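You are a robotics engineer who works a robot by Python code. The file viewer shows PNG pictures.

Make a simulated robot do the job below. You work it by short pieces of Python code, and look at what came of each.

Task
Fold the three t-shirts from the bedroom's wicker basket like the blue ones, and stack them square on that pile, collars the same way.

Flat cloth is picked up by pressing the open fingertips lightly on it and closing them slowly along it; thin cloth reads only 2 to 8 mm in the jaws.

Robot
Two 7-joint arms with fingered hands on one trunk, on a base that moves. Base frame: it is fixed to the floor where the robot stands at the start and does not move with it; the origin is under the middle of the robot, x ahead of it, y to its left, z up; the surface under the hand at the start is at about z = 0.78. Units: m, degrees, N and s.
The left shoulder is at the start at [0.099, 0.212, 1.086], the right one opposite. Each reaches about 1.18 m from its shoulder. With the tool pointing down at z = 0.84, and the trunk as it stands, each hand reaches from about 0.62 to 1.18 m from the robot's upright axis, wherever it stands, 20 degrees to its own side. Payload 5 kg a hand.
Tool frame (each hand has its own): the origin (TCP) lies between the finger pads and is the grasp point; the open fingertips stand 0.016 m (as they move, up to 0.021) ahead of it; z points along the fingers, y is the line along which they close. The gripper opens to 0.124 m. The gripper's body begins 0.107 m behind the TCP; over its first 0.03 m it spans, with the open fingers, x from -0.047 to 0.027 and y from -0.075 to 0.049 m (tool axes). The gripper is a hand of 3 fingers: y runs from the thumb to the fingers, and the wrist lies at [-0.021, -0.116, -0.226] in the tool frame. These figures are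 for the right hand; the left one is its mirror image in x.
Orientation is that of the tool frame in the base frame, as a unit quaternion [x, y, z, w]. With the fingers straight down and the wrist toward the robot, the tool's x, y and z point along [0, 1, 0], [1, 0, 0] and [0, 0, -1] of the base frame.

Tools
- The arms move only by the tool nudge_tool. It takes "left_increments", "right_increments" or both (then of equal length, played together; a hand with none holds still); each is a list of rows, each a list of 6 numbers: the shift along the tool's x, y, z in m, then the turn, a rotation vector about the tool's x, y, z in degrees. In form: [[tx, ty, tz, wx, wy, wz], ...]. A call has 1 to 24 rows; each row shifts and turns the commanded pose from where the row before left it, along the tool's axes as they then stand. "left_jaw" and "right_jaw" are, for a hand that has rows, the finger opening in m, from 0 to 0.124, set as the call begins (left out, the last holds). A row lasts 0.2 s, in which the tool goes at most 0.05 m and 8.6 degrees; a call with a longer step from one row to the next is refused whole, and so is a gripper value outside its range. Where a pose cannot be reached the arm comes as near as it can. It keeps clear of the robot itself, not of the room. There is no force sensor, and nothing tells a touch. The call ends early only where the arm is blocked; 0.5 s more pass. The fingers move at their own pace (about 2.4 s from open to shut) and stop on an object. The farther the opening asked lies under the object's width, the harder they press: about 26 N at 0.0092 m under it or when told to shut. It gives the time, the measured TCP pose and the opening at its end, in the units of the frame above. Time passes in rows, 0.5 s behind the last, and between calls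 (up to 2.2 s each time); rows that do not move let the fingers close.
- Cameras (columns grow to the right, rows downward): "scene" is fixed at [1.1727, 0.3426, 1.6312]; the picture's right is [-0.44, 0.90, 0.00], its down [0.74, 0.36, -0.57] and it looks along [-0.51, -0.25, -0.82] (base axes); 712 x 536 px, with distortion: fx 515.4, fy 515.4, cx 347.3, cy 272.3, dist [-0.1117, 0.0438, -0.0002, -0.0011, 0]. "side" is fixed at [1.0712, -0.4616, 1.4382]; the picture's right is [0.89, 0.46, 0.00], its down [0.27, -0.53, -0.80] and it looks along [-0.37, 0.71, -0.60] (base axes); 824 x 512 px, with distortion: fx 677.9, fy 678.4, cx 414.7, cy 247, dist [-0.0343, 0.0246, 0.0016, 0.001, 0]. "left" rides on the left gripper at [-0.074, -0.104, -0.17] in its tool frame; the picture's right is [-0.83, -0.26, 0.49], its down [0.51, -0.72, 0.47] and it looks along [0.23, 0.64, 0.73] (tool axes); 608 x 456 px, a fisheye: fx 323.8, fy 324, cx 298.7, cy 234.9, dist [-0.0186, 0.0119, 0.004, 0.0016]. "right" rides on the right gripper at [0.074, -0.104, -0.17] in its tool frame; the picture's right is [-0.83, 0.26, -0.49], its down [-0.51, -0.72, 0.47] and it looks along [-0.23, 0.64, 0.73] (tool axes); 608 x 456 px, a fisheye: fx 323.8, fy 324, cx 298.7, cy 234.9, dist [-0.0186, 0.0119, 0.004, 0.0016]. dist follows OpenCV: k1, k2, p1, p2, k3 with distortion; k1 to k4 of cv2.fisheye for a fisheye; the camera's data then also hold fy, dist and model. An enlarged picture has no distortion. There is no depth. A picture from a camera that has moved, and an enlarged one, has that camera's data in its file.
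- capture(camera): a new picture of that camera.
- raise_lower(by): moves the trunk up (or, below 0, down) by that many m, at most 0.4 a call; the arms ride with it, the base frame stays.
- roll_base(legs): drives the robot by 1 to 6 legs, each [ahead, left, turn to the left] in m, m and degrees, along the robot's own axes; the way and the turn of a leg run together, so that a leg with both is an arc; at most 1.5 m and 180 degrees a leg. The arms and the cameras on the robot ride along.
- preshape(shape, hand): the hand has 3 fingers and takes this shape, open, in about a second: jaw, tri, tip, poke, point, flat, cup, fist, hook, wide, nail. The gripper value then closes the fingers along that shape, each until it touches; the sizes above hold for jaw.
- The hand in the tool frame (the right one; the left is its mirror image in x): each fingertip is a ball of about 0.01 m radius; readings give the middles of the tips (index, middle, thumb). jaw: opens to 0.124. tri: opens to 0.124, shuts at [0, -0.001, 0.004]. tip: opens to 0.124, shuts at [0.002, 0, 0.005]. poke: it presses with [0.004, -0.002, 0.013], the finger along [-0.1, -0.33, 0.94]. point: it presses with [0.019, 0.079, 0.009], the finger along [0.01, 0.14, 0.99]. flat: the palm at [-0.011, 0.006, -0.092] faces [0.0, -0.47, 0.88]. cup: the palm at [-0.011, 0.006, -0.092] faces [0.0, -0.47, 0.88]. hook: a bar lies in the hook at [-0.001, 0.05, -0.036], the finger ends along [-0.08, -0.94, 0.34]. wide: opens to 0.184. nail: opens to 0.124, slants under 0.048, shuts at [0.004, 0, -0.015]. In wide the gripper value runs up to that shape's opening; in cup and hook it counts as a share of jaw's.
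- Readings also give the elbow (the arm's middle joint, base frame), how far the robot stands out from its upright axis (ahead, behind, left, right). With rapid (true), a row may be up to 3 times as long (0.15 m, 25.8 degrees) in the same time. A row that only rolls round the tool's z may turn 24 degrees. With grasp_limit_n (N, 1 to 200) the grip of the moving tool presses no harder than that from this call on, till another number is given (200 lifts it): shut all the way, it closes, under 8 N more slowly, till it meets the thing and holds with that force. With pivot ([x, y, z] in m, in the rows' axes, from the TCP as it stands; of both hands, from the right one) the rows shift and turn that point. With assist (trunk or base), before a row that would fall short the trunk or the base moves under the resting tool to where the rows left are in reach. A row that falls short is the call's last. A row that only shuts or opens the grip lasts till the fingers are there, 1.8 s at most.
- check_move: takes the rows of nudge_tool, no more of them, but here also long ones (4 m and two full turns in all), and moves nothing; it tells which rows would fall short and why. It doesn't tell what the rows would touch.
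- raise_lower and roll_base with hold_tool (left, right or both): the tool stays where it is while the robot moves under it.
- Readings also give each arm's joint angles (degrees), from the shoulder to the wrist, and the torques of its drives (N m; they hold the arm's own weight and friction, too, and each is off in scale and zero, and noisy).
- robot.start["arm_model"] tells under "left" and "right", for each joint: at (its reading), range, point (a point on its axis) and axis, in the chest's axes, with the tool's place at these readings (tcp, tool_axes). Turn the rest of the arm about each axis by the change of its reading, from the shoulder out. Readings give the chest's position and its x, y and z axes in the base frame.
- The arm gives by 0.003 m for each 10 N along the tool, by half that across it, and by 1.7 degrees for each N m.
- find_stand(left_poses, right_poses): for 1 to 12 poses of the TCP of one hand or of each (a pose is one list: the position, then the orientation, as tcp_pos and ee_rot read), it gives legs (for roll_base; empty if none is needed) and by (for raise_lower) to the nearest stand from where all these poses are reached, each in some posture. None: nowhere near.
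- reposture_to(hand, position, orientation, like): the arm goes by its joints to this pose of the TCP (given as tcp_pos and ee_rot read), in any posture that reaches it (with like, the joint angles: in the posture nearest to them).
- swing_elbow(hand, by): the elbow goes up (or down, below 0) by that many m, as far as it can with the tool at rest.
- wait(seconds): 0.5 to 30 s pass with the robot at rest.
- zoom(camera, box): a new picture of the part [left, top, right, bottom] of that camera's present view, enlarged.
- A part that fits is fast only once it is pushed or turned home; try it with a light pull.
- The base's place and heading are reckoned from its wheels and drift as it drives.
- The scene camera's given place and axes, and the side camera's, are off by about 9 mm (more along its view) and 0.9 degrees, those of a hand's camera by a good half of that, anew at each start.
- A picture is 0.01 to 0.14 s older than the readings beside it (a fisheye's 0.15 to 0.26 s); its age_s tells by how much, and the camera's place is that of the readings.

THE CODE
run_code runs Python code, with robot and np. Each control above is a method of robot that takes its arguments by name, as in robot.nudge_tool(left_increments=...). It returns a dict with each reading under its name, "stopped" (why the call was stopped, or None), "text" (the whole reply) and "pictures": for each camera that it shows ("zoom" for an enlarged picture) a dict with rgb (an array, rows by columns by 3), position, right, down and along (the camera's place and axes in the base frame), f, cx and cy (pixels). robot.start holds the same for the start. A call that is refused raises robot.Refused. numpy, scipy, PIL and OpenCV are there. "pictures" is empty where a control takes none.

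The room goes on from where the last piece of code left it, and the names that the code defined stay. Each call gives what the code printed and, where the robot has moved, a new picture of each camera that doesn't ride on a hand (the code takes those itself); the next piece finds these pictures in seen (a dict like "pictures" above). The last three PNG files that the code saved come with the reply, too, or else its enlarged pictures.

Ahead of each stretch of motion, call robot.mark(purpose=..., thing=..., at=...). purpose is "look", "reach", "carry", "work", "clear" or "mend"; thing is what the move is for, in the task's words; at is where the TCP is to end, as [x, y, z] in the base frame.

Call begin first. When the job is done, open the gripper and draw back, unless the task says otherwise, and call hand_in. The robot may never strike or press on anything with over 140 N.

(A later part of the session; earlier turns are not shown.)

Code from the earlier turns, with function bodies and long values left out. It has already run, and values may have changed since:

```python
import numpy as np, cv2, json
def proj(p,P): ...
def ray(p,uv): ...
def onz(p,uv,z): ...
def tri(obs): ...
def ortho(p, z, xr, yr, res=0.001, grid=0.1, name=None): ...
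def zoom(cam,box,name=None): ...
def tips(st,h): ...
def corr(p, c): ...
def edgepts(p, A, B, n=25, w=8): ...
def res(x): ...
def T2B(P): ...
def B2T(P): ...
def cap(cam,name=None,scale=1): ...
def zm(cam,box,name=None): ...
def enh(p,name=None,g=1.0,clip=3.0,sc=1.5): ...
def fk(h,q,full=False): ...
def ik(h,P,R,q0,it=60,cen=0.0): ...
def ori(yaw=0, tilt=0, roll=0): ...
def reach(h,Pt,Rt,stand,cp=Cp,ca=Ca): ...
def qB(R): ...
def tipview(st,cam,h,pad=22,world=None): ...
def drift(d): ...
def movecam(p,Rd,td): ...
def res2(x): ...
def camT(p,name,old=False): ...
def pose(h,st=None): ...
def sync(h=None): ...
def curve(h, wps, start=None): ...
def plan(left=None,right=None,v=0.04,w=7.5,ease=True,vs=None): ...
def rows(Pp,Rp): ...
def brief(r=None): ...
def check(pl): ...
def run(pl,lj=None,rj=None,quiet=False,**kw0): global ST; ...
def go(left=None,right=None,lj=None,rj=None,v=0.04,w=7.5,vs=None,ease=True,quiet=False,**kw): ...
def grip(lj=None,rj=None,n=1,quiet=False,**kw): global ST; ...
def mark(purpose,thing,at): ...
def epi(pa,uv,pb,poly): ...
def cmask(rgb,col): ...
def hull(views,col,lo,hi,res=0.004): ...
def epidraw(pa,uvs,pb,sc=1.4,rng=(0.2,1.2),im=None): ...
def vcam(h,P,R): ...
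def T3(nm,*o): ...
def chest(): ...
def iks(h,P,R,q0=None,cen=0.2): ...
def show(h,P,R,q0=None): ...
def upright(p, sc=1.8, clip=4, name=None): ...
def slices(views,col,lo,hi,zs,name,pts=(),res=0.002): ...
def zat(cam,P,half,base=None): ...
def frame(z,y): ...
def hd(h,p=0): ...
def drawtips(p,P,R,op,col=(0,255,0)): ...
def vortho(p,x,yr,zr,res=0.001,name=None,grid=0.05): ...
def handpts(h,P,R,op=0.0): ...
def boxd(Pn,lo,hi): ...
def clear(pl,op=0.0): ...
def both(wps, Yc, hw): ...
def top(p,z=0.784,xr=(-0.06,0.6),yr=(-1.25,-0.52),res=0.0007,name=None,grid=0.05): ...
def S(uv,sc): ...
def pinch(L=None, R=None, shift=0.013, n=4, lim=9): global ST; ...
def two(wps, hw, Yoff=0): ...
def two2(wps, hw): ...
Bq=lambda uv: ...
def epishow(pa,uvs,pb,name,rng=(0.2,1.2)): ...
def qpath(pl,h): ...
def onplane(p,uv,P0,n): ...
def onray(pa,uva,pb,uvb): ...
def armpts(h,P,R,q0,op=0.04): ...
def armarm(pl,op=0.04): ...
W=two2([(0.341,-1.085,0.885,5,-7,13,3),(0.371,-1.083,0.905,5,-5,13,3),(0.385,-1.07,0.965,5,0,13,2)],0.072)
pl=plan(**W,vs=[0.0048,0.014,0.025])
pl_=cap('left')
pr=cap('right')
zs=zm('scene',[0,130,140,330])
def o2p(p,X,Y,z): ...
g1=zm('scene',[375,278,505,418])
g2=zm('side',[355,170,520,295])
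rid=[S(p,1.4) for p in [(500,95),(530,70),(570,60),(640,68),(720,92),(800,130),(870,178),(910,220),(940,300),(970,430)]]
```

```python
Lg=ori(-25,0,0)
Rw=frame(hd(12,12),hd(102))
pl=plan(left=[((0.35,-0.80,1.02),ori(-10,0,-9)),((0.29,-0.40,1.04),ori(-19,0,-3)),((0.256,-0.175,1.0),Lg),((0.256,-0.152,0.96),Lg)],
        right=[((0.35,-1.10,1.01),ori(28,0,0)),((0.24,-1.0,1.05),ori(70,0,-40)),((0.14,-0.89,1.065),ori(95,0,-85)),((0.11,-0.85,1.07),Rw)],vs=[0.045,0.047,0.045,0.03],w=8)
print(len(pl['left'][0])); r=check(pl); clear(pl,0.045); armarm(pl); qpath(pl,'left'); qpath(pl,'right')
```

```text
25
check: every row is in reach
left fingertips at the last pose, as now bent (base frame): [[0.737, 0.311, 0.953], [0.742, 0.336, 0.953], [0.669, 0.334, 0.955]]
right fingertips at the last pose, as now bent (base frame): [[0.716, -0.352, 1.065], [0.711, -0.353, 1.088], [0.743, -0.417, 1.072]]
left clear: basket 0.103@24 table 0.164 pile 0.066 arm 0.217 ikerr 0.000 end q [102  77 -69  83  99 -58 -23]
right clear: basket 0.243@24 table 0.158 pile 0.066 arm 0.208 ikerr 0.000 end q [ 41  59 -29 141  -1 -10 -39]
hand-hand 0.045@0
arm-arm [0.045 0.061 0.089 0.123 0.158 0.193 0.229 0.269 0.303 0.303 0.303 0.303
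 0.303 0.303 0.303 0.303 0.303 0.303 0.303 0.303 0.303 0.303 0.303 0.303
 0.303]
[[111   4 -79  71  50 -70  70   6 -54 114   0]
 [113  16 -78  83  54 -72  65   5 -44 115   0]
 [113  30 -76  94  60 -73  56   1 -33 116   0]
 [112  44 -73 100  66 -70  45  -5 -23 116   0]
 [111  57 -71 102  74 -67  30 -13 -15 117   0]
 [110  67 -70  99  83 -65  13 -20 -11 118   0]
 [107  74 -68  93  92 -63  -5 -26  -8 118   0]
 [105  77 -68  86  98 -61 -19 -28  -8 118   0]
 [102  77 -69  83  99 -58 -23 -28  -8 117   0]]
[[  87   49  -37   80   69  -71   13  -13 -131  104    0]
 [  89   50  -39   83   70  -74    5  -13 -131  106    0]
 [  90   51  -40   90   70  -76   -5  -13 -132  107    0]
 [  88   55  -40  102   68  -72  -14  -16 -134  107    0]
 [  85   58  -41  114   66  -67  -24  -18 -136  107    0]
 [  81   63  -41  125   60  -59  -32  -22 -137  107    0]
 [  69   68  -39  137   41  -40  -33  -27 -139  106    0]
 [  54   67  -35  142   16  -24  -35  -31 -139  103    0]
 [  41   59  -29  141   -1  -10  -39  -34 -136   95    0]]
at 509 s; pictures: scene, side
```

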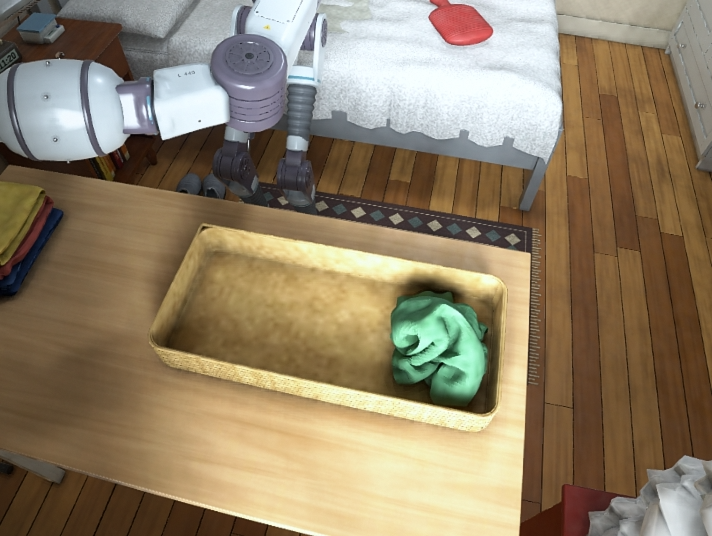

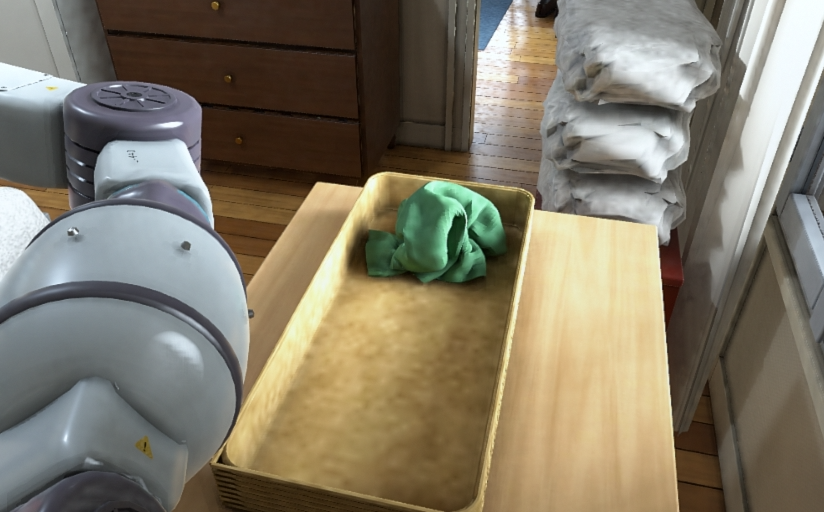

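```python
Rw=frame(hd(22,-3),hd(112))
pl=plan(left=[((0.35,-0.80,1.02),ori(-10,0,-9)),((0.29,-0.40,1.04),ori(-19,0,-3)),((0.256,-0.175,1.0),Lg),((0.256,-0.152,0.96),Lg)],
        right=[((0.36,-1.10,1.01),ori(28,0,0)),((0.27,-0.99,1.05),ori(75,0,-38)),((0.20,-0.89,1.065),ori(104,0,-74)),((0.18,-0.86,1.07),Rw)],vs=[0.045,0.047,0.045,0.03],w=8)
print(len(pl['left'][0])); r=check(pl); clear(pl,0.045); qpath(pl,'right')
if 'every row' in r['text']:
    mark('reach','green t-shirt',(0.256,-0.152,0.96)); run(pl,lj=0.045,rj=0.035)
    pl_=cap('left'); z3=zat('left',(0.26,-0.17,0.87),0.13); u3=upright(z3,1.4,4,'a.png')
    g1=zm('scene',[375,278,505,418]); enh(g1,'b.png',sc=1.3,clip=4)
    g2=zm('side',[355,150,520,295]); enh(g2,'c.png',sc=1.2,clip=4)
```

```text
24
check: every row is in reach
left fingertips at the last pose, as now bent (base frame): [[0.737, 0.311, 0.953], [0.742, 0.336, 0.953], [0.669, 0.334, 0.955]]
right fingertips at the last pose, as now bent (base frame): [[0.779, -0.349, 1.063], [0.779, -0.347, 1.087], [0.818, -0.406, 1.072]]
left clear: basket 0.103@23 table 0.164 pile 0.066 arm 0.217 ikerr 0.000 end q [102  77 -69  83  99 -58 -23]
right clear: basket 0.255@23 table 0.166 pile 0.066 arm 0.231 ikerr 0.000 end q [  67   66  -44  130   96  -13 -111]
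hand-hand 0.045@0
[[  87   49  -37   80   69  -71   13  -13 -131  104    0]
 [  89   49  -39   83   70  -74    4  -13 -131  106    0]
 [  91   50  -41   88   71  -76   -6  -12 -131  107    0]
 [  89   53  -41   98   70  -72  -18  -14 -133  107    0]
 [  87   55  -41  108   70  -68  -30  -16 -134  107    0]
 [  83   58  -41  118   69  -60  -43  -19 -135  106    0]
 [  74   63  -39  127   68  -41  -57  -23 -137  105    0]
 [  69   66  -42  130   77  -20  -85  -26 -139  105    0]]
t=514.4 stop=None
 left p=[ 0.2557 -0.1523  0.9579] err=[-0.3 -0.3 -2.1] 0.4deg open=0.0465 q=[103  78 -71  84 100 -57 -24] el=[-0.28 -0.08  1.18]
 right p=[ 0.1767 -0.8603  1.0716] err=[-3.3 -0.3  1.6] 0.5deg open=0.0361 q=[  68   67  -46  130   93  -12 -108] el=[-0.27 -1.39  1.05]
at 514 s; pictures: scene, side, a.png, b.png, c.png
```

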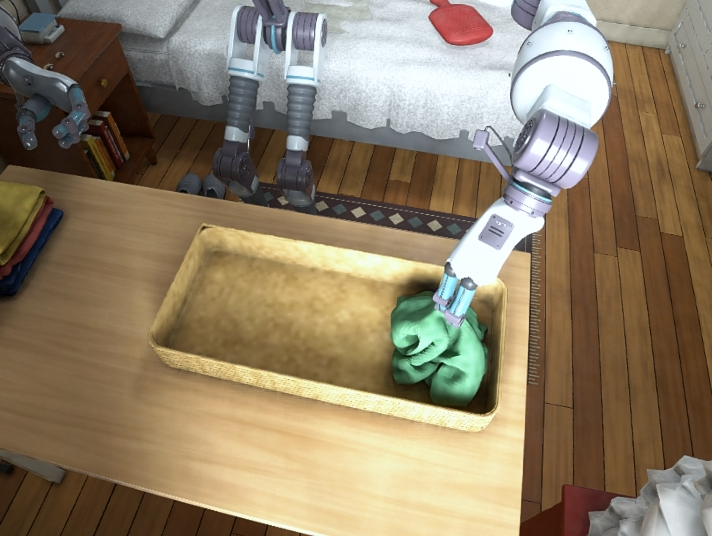

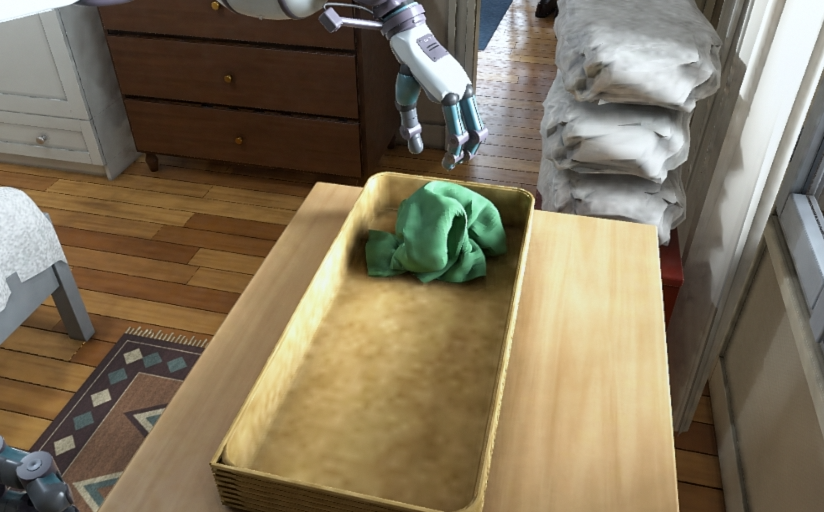

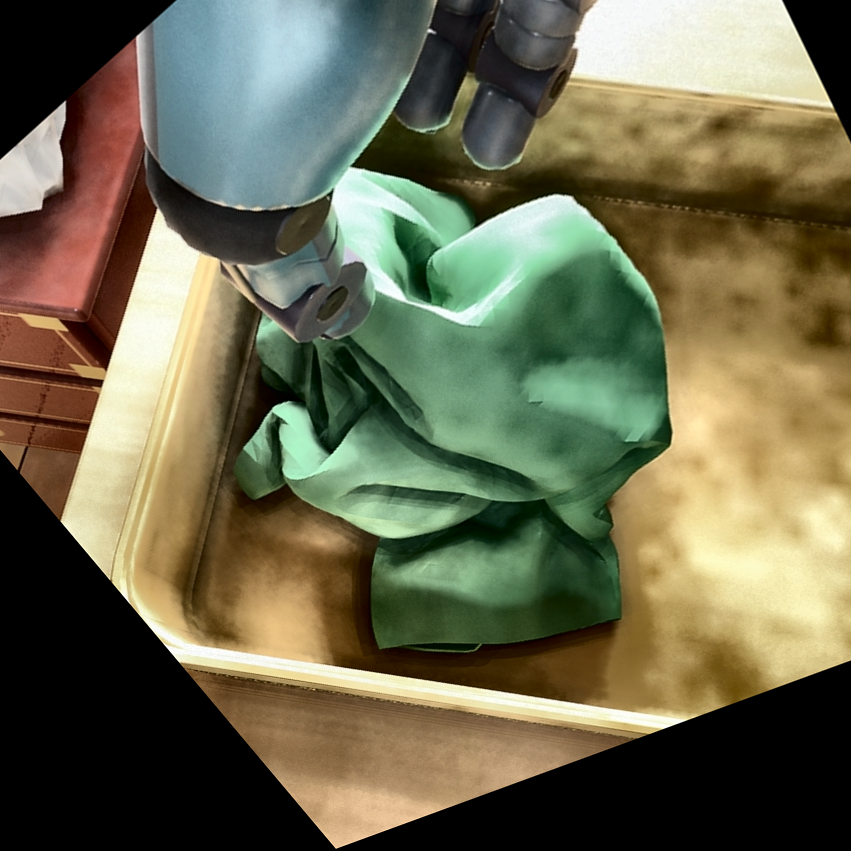

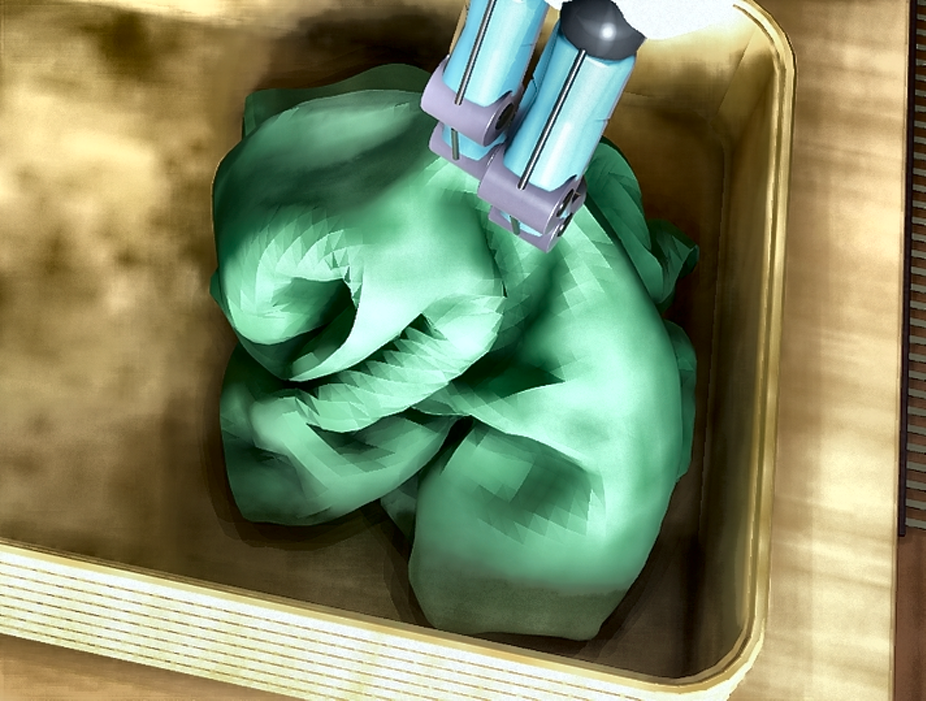

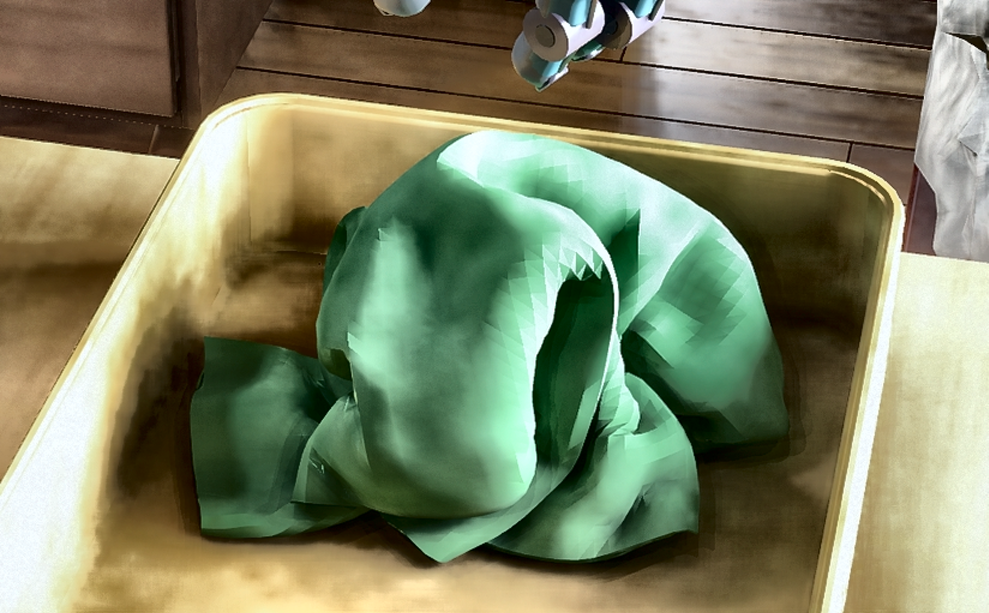

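```python
print('apex',tri([(u3,(478,322)),(g2,S((440,163),1.2))]))
rid=[S(p,1.2) for p in [(440,160),(460,138),(490,130),(550,137),(610,160),(680,195),(740,240)]]
for uv in [(440,312),(400,298),(378,285)]: print(epi(u3,uv,g2,rid))
```

```text
apex (array([ 0.24585695, -0.17447754,  0.90689139]), [0.0005, 0.0005])
(array([ 0.2475244 , -0.16219235,  0.90618145]), [0.0, 0.0])
(array([ 0.25192728, -0.14844539,  0.90383857]), [0.0, 0.0])
(array([ 0.25691824, -0.14019567,  0.90163575]), [0.0, 0.0])
at 514 s; pictures: none, as the robot has not moved
```

```python
mark('reach','green t-shirt',(0.254,-0.150,0.893))
go(left=[((0.254,-0.150,0.893),Lg)],v=0.022,quiet=True)
grip(lj=0.0,n=6,grasp_limit_n=11)
z3=zat('left',(0.26,-0.16,0.89),0.07); u3=upright(z3,1.3,4,'a.png')
g2=zm('side',[355,150,520,295]); enh(g2,'c.png',sc=1.2,clip=4);
```

```text
t=518.1 stop=None
 left p=[ 0.2525 -0.1519  0.8908] err=[-1.5 -1.9 -2.2] 0.4deg open=0.0000 q=[ 97  77 -72  83 101 -50 -26] el=[-0.29 -0.08  1.16]
 right p=[ 0.1767 -0.8599  1.0716] err=[-3.3  0.1  1.6] 0.3deg open=0.0361 q=[  68   67  -45  130   93  -12 -108] el=[-0.27 -1.39  1.05]
at 519 s; pictures: scene, side, a.png, c.png
```

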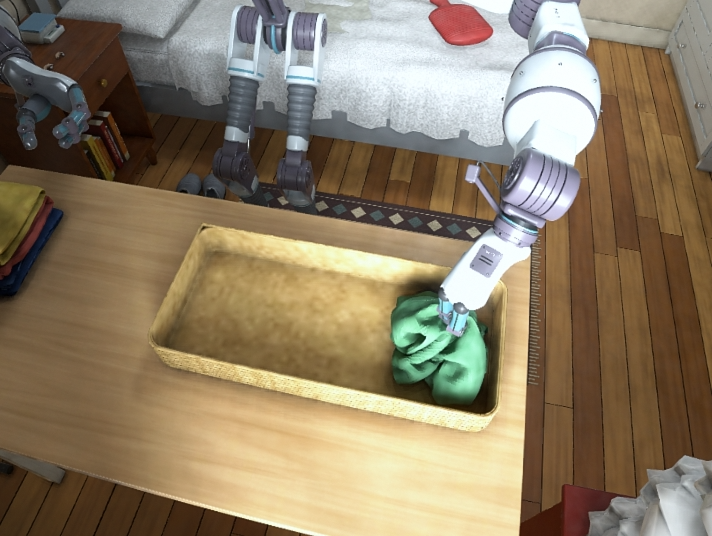

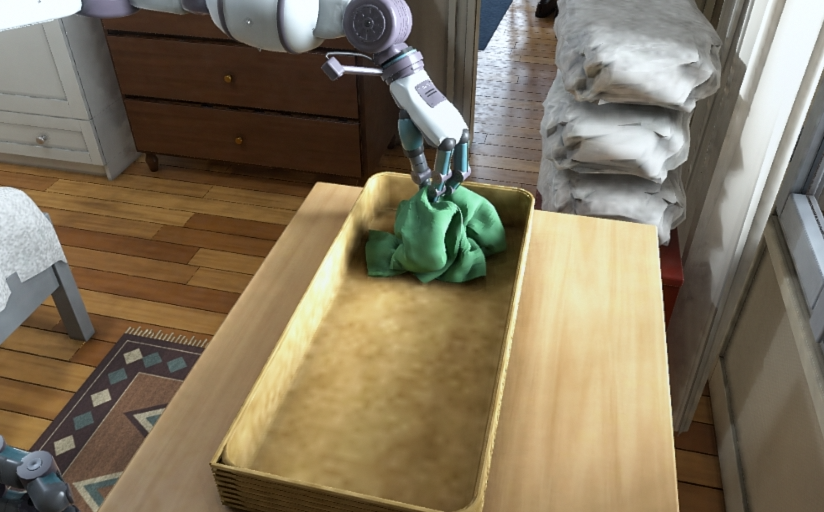

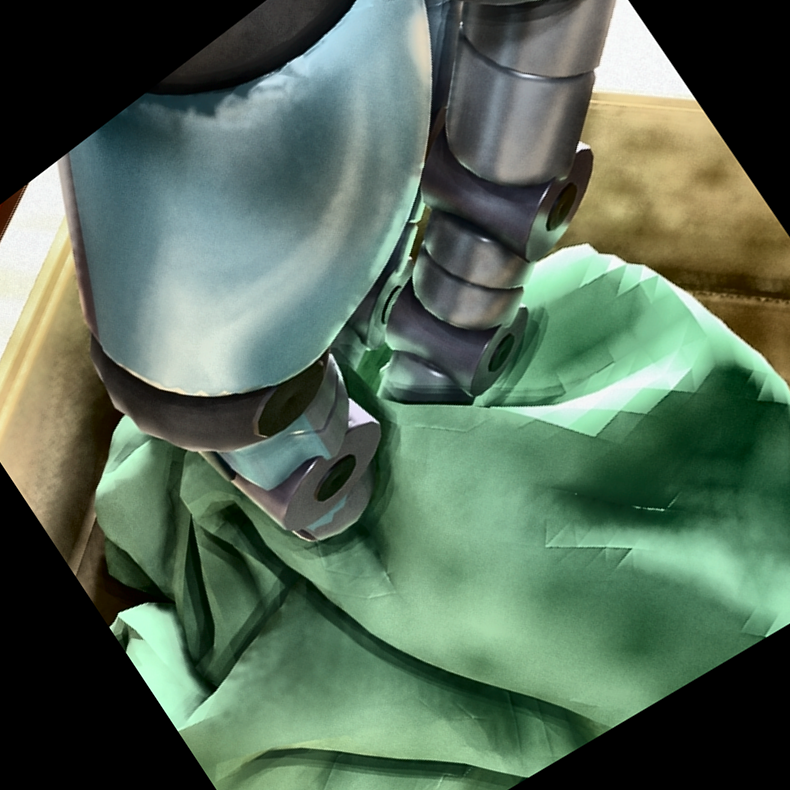

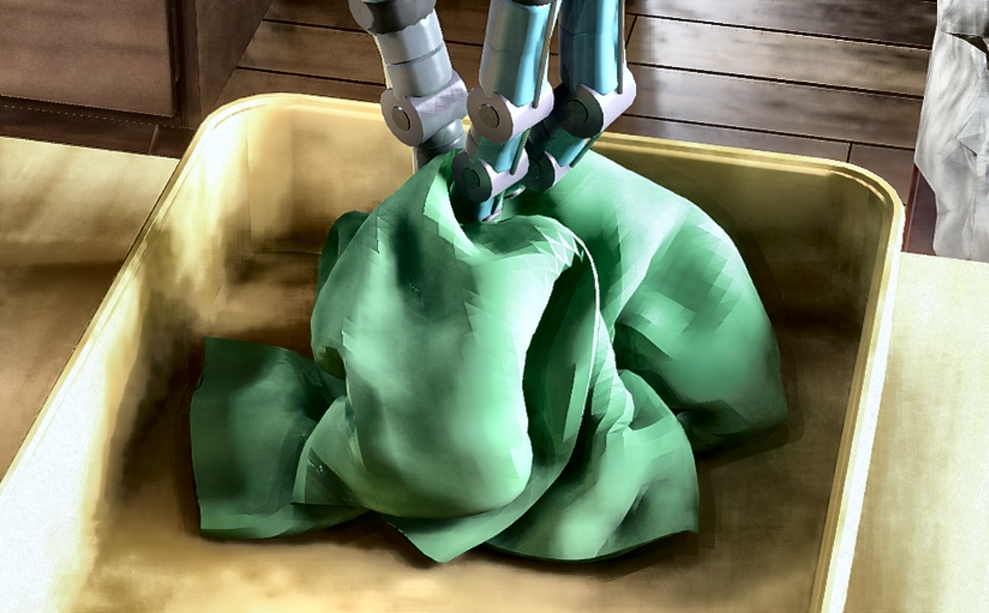

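```python
pl=plan(left=[((0.256,-0.17,1.03),ori(-25,4,-4)),((0.262,-0.26,1.24),ori(-22,18,-18)),((0.27,-0.42,1.37),ori(-17,30,-30)),((0.27,-0.52,1.40),ori(-15,35,-35))],vs=[0.03,0.038,0.035,0.025])
r=check(pl); clear(pl); qpath(pl,'left')
if 'every row' in r['text']:
    mark('carry','green t-shirt',(0.27,-0.52,1.40)); run(pl)
    pl_=cap('left'); pr=cap('right'); ul=upright(pl_,1.5,3,'a.png'); ur=upright(pr,1.6,3,'b.png');
```

```text
check: every row is in reach
left fingertips at the last pose, as now bent (base frame): [[0.813, -0.034, 1.403], [0.811, -0.015, 1.387], [0.797, -0.033, 1.39]]
left clear: basket 0.055@0 table 0.097 pile 0.679 arm 0.190 ikerr 0.000 end q [126  65 -60 109  75 -52  63]
[[ 97  77 -72  82 101 -51 -26 -28  -8 116   0]
 [101  78 -69  83 103 -56 -24 -29  -8 117   0]
 [106  78 -66  84 105 -62 -20 -29  -7 118   0]
 [111  78 -62  86 108 -64 -11 -28  -8 120   0]
 [116  76 -59  89 109 -63   0 -27  -8 121   0]
 [120  73 -58  95 103 -58  18 -25  -9 122   0]
 [123  70 -59 102  92 -53  39 -23 -10 123   0]
 [126  66 -60 107  80 -52  56 -20 -11 124   0]]
t=523.8 stop=None
 left p=[ 0.2681 -0.5206  1.398 ] err=[-1.9 -0.6 -2. ] 0.5deg open=0.0000 q=[123  65 -58 110  75 -52  62] el=[-0.19 -0.12  1.24]
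 right p=[ 0.1769 -0.86    1.0712] err=[-3.1  0.   1.2] 0.5deg open=0.0361 q=[  68   66  -46  130   95  -12 -110] el=[-0.27 -1.39  1.05]
at 524 s; pictures: scene, side, a.png, b.png
```

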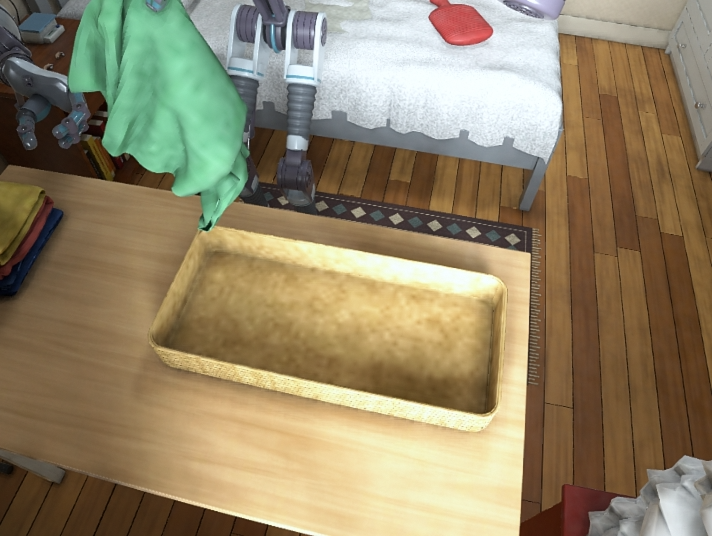

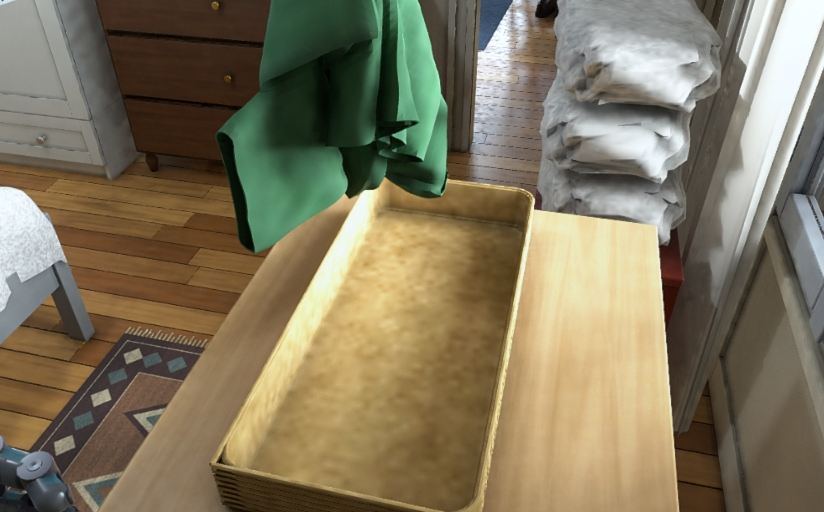

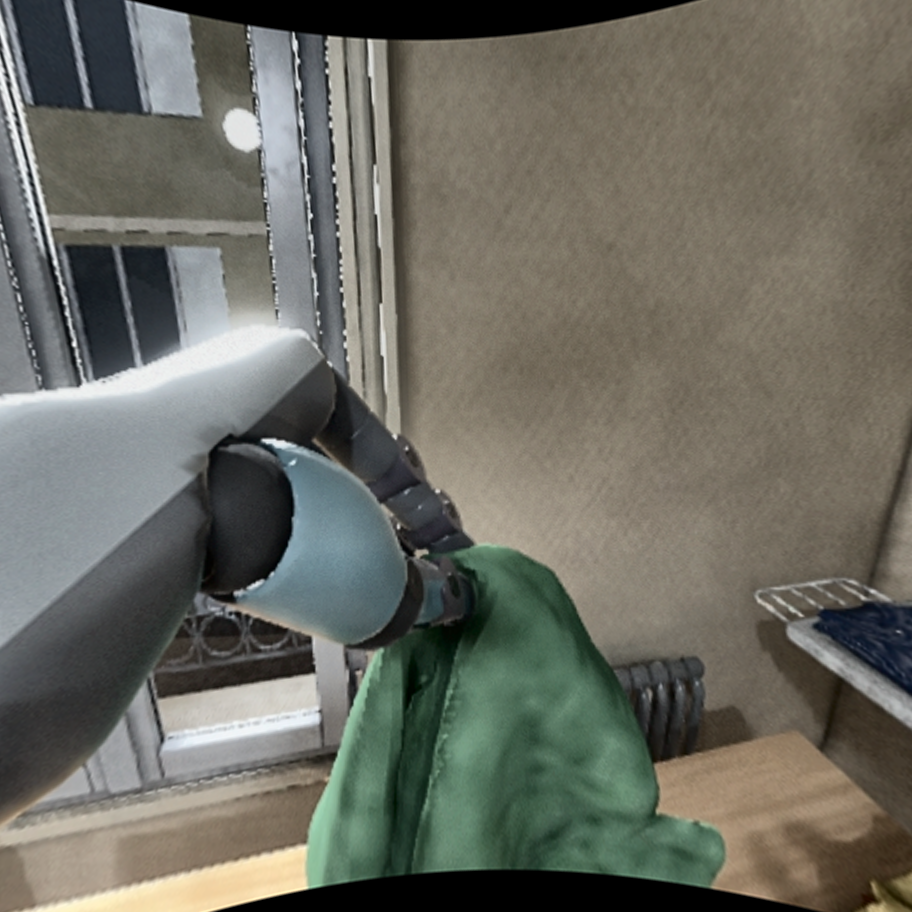

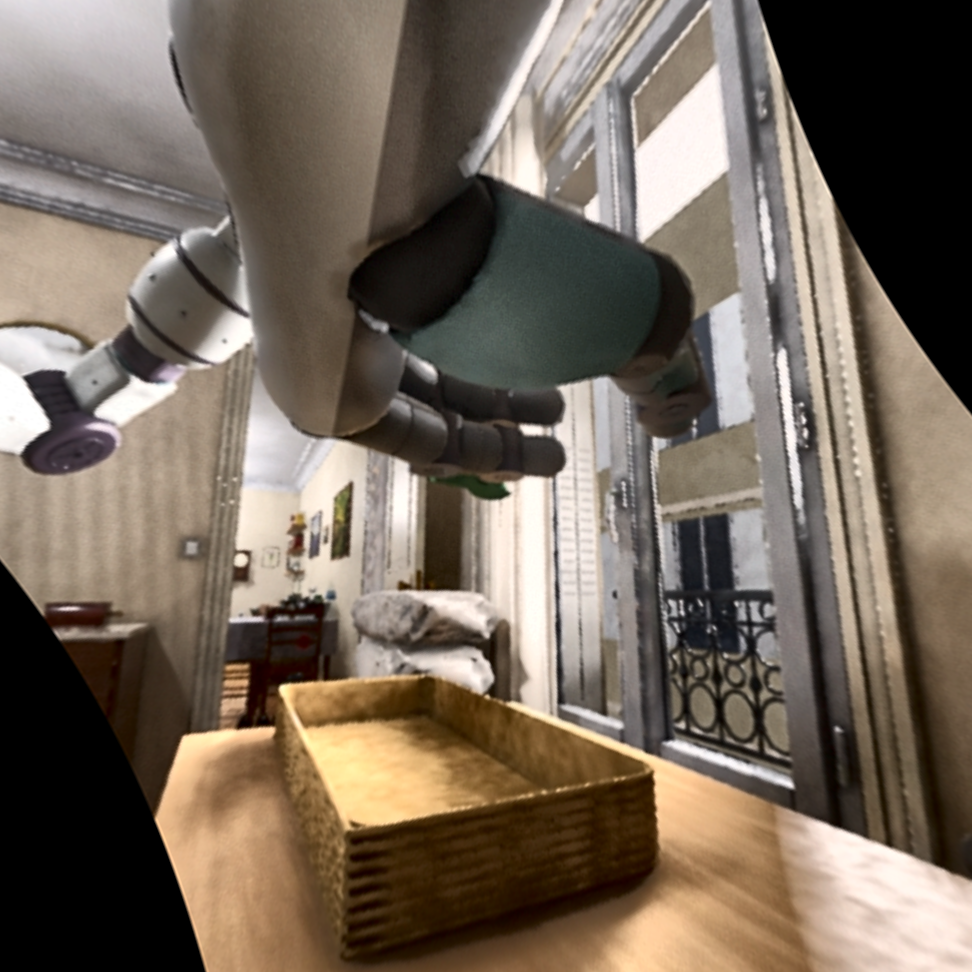

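```python
g2=zm('side',[190,0,480,270]); u2=upright(g2,1.5,4,'a.png')
g1=zm('scene',[50,0,280,245]); u1=upright(g1,1.6,4,'b.png')
z3=zat('left',(0.27,-0.53,1.25),0.16); u3=upright(z3,1.3,4,'c.png')
```

```text
at 526 s; pictures: a.png, b.png, c.png
```

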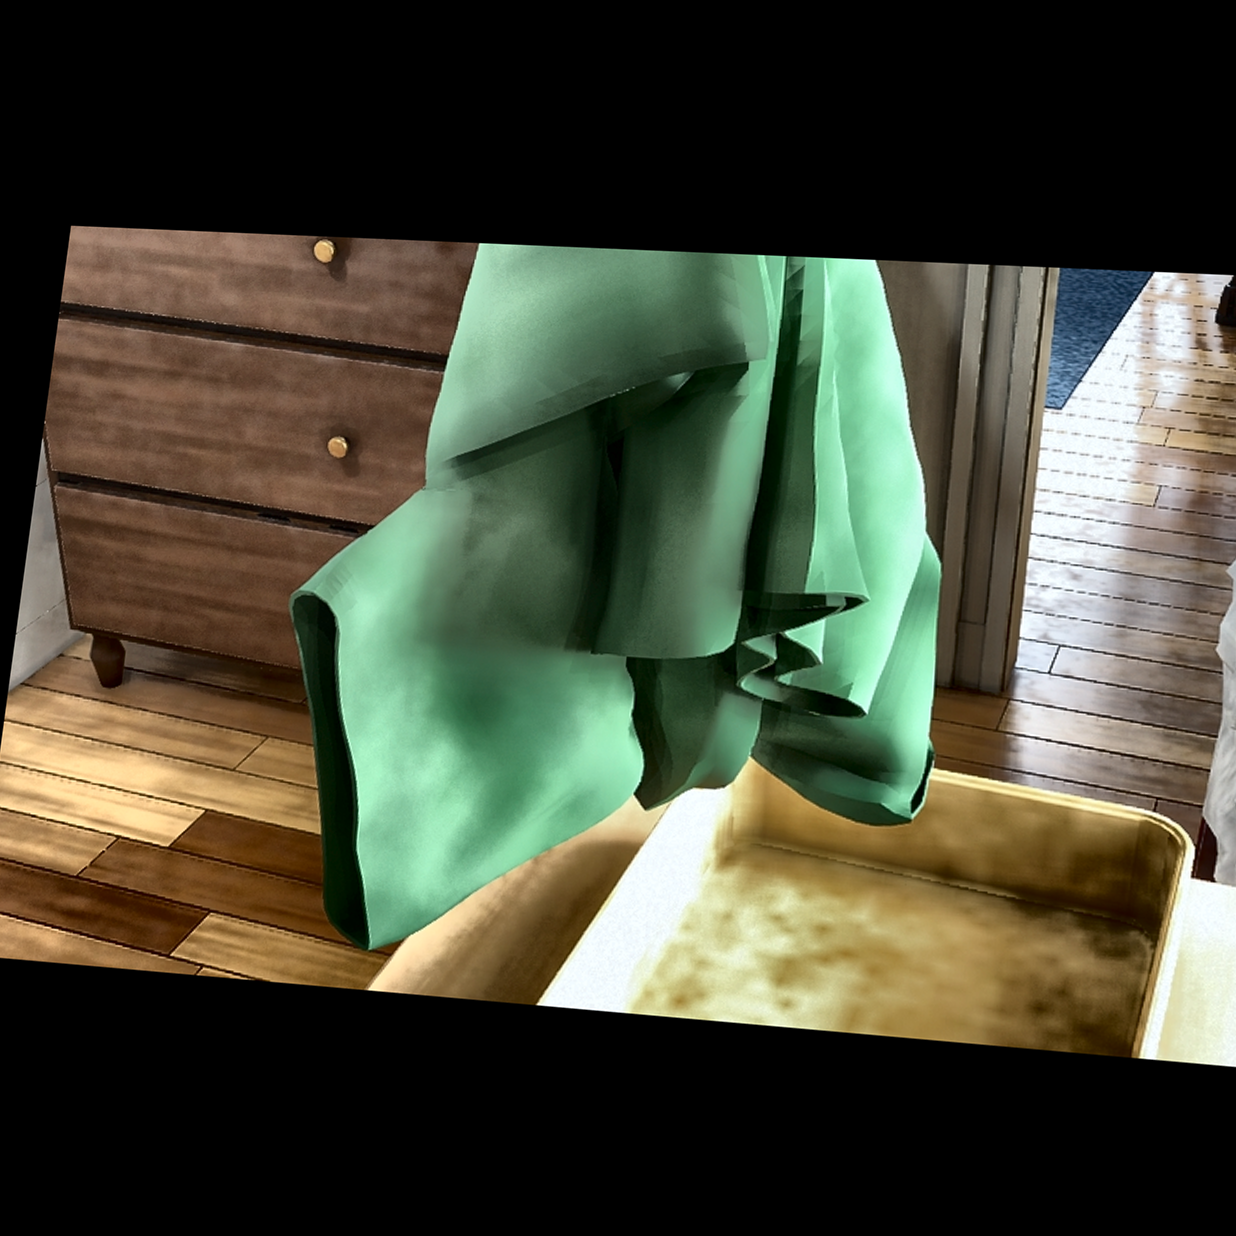

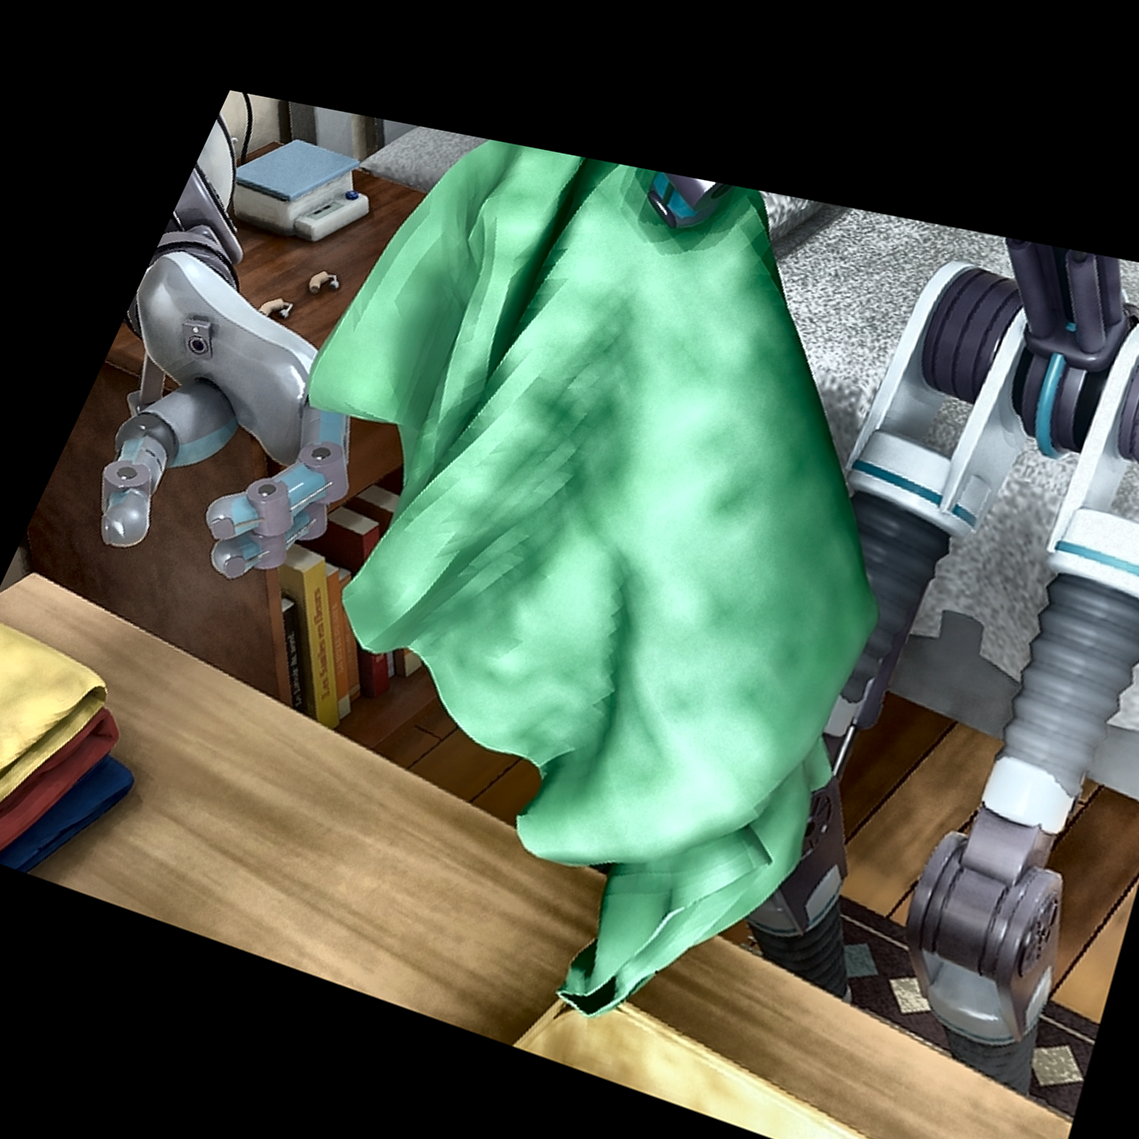

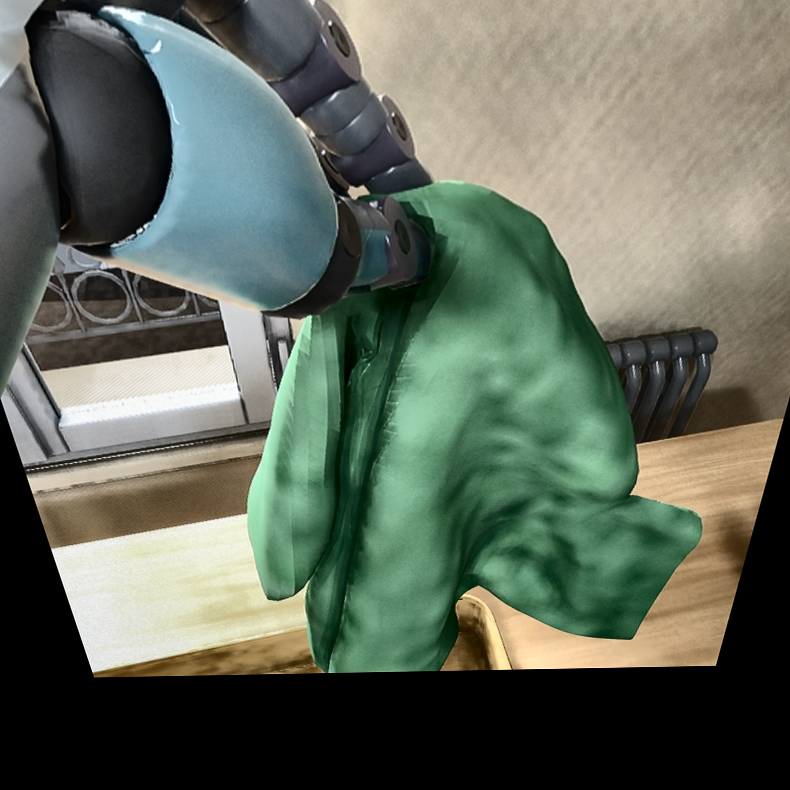

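```python
g2b=zm('side',[315,110,405,215]); enh(g2b,'a.png',sc=1.8,clip=6)
g1b=zm('scene',[180,130,270,240]); enh(g1b,'b.png',sc=1.6,clip=5)
print('sleeve',tri([(u2,(295,600)),(u3,(700,520))]),tri([(u2,(365,945)),(u3,(632,638))]))
print('armpit',tri([(u2,(425,488)),(u3,(632,497))]))
print('neck',tri([(u2,(636,792)),(u3,(475,587))]))
print('seam corner',tri([(u2,(765,358)),(u1,(310,400))]))
print('hem',tri([(u2,(866,712)),(u1,(370,652))]),tri([(u2,(866,598)),(u1,(345,595))]))
print('C2?',tri([(u2,(915,818)),(u1,(522,835))]))
```

```text
sleeve (array([ 0.22328578, -0.66306157,  1.2438273 ]), [0.0003, 0.0003]) (array([ 0.22043796, -0.65073024,  1.13803733]), [0.0064, 0.0064])
armpit (array([ 0.23627822, -0.62852579,  1.25814978]), [0.0031, 0.0031])
neck (array([ 0.26560227, -0.57131685,  1.14625248]), [0.0051, 0.0051])
seam corner (array([ 0.31779492, -0.6215687 ,  1.29982867]), [0.0008, 0.0008])
hem (array([ 0.33242036, -0.59823008,  1.21092431]), [0.0098, 0.0098]) (array([ 0.33479214, -0.60037971,  1.23926913]), [0.005, 0.005])
C2? (array([ 0.33045043, -0.54348605,  1.15205018]), [0.0164, 0.0164])
at 526 s; pictures: a.png, b.png
```

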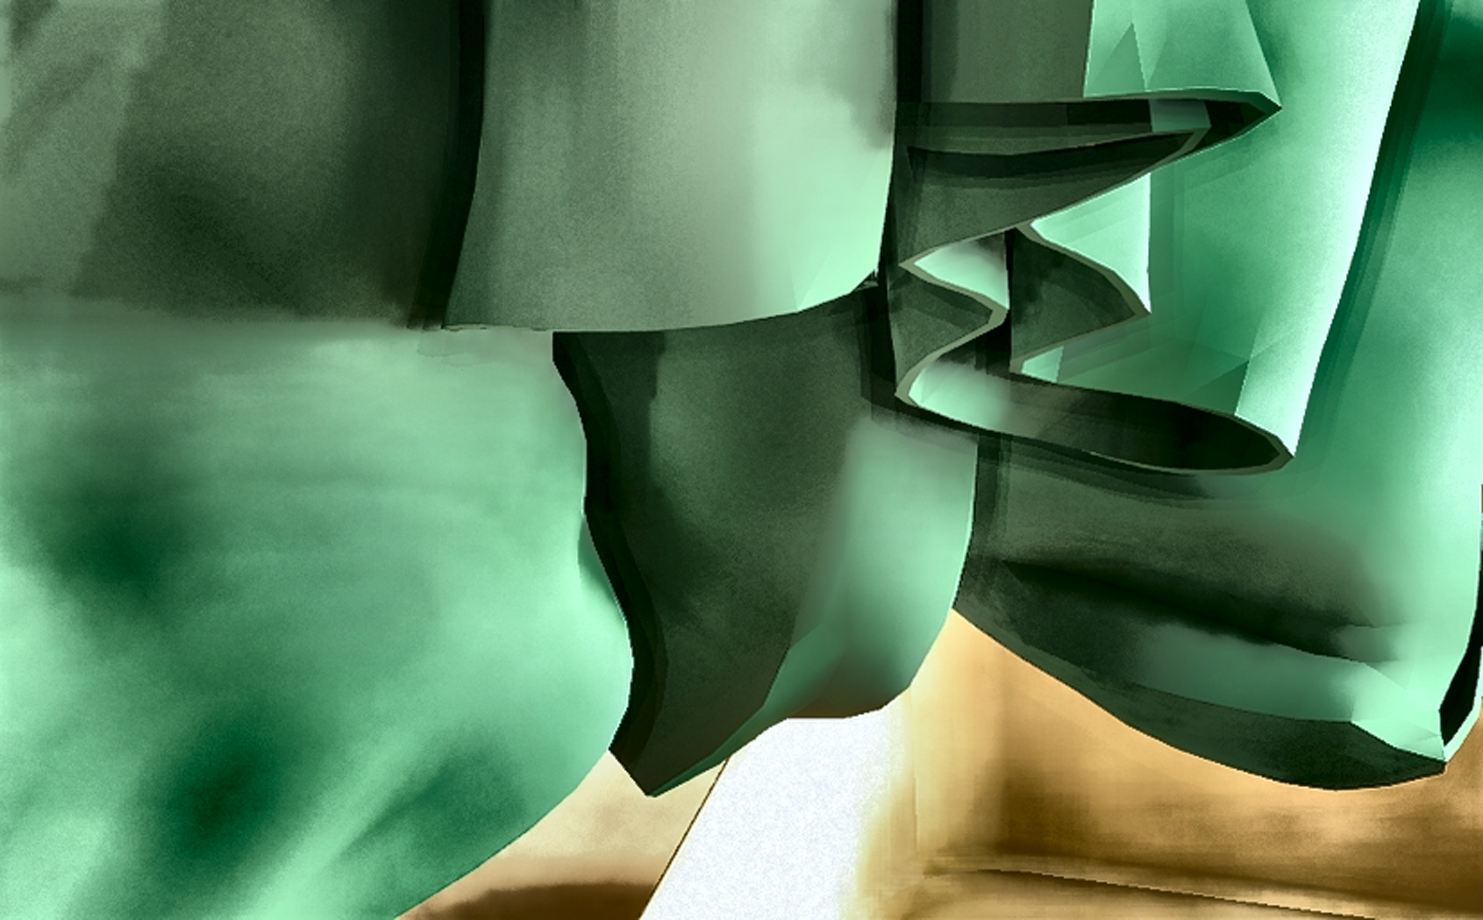

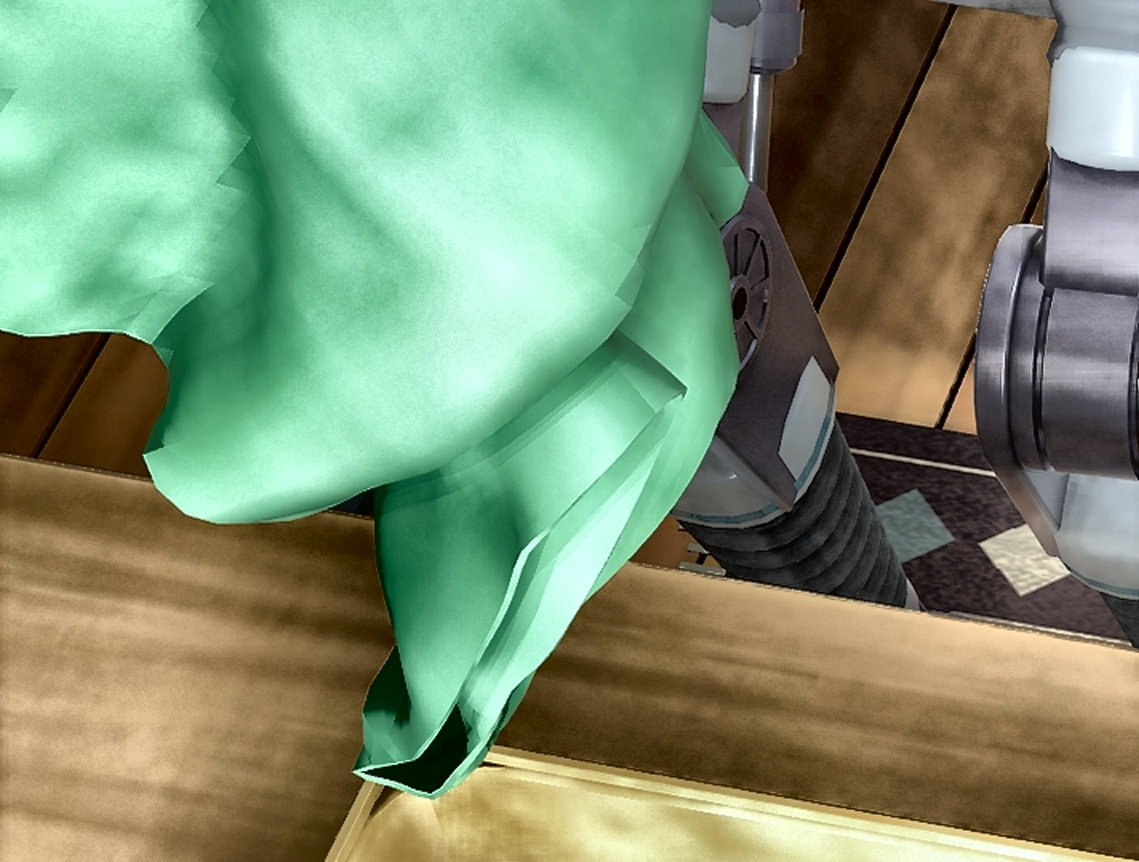

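```python
print(tri([(u2,(915,818)),(u1,(562,995))]),tri([(u2,(645,808)),(u1,(600,1012))]),tri([(u2,(645,808)),(u1,(562,995))]))
epishow(u1,[(562,995),(600,1014),(770,858),(522,830),(370,652),(875,620)],u2,'a.png',(0.5,1.0))
epishow(u2,[(866,712),(915,818),(645,808),(592,652),(935,560),(755,750)],u1,'b.png',(0.35,0.8))
epishow(u1,[(562,995),(600,1014),(770,858),(522,830),(828,780),(875,620)],u3,'c.png',(0.5,1.0))
```

```text
(array([ 0.33611242, -0.50982668,  1.11929059]), [0.0008, 0.0008]) (array([ 0.2764681 , -0.51687396,  1.08936519]), [0.0289, 0.0289]) (array([ 0.28203668, -0.52883249,  1.09696064]), [0.0303, 0.0303])
at 526 s; pictures: a.png, b.png, c.png
```

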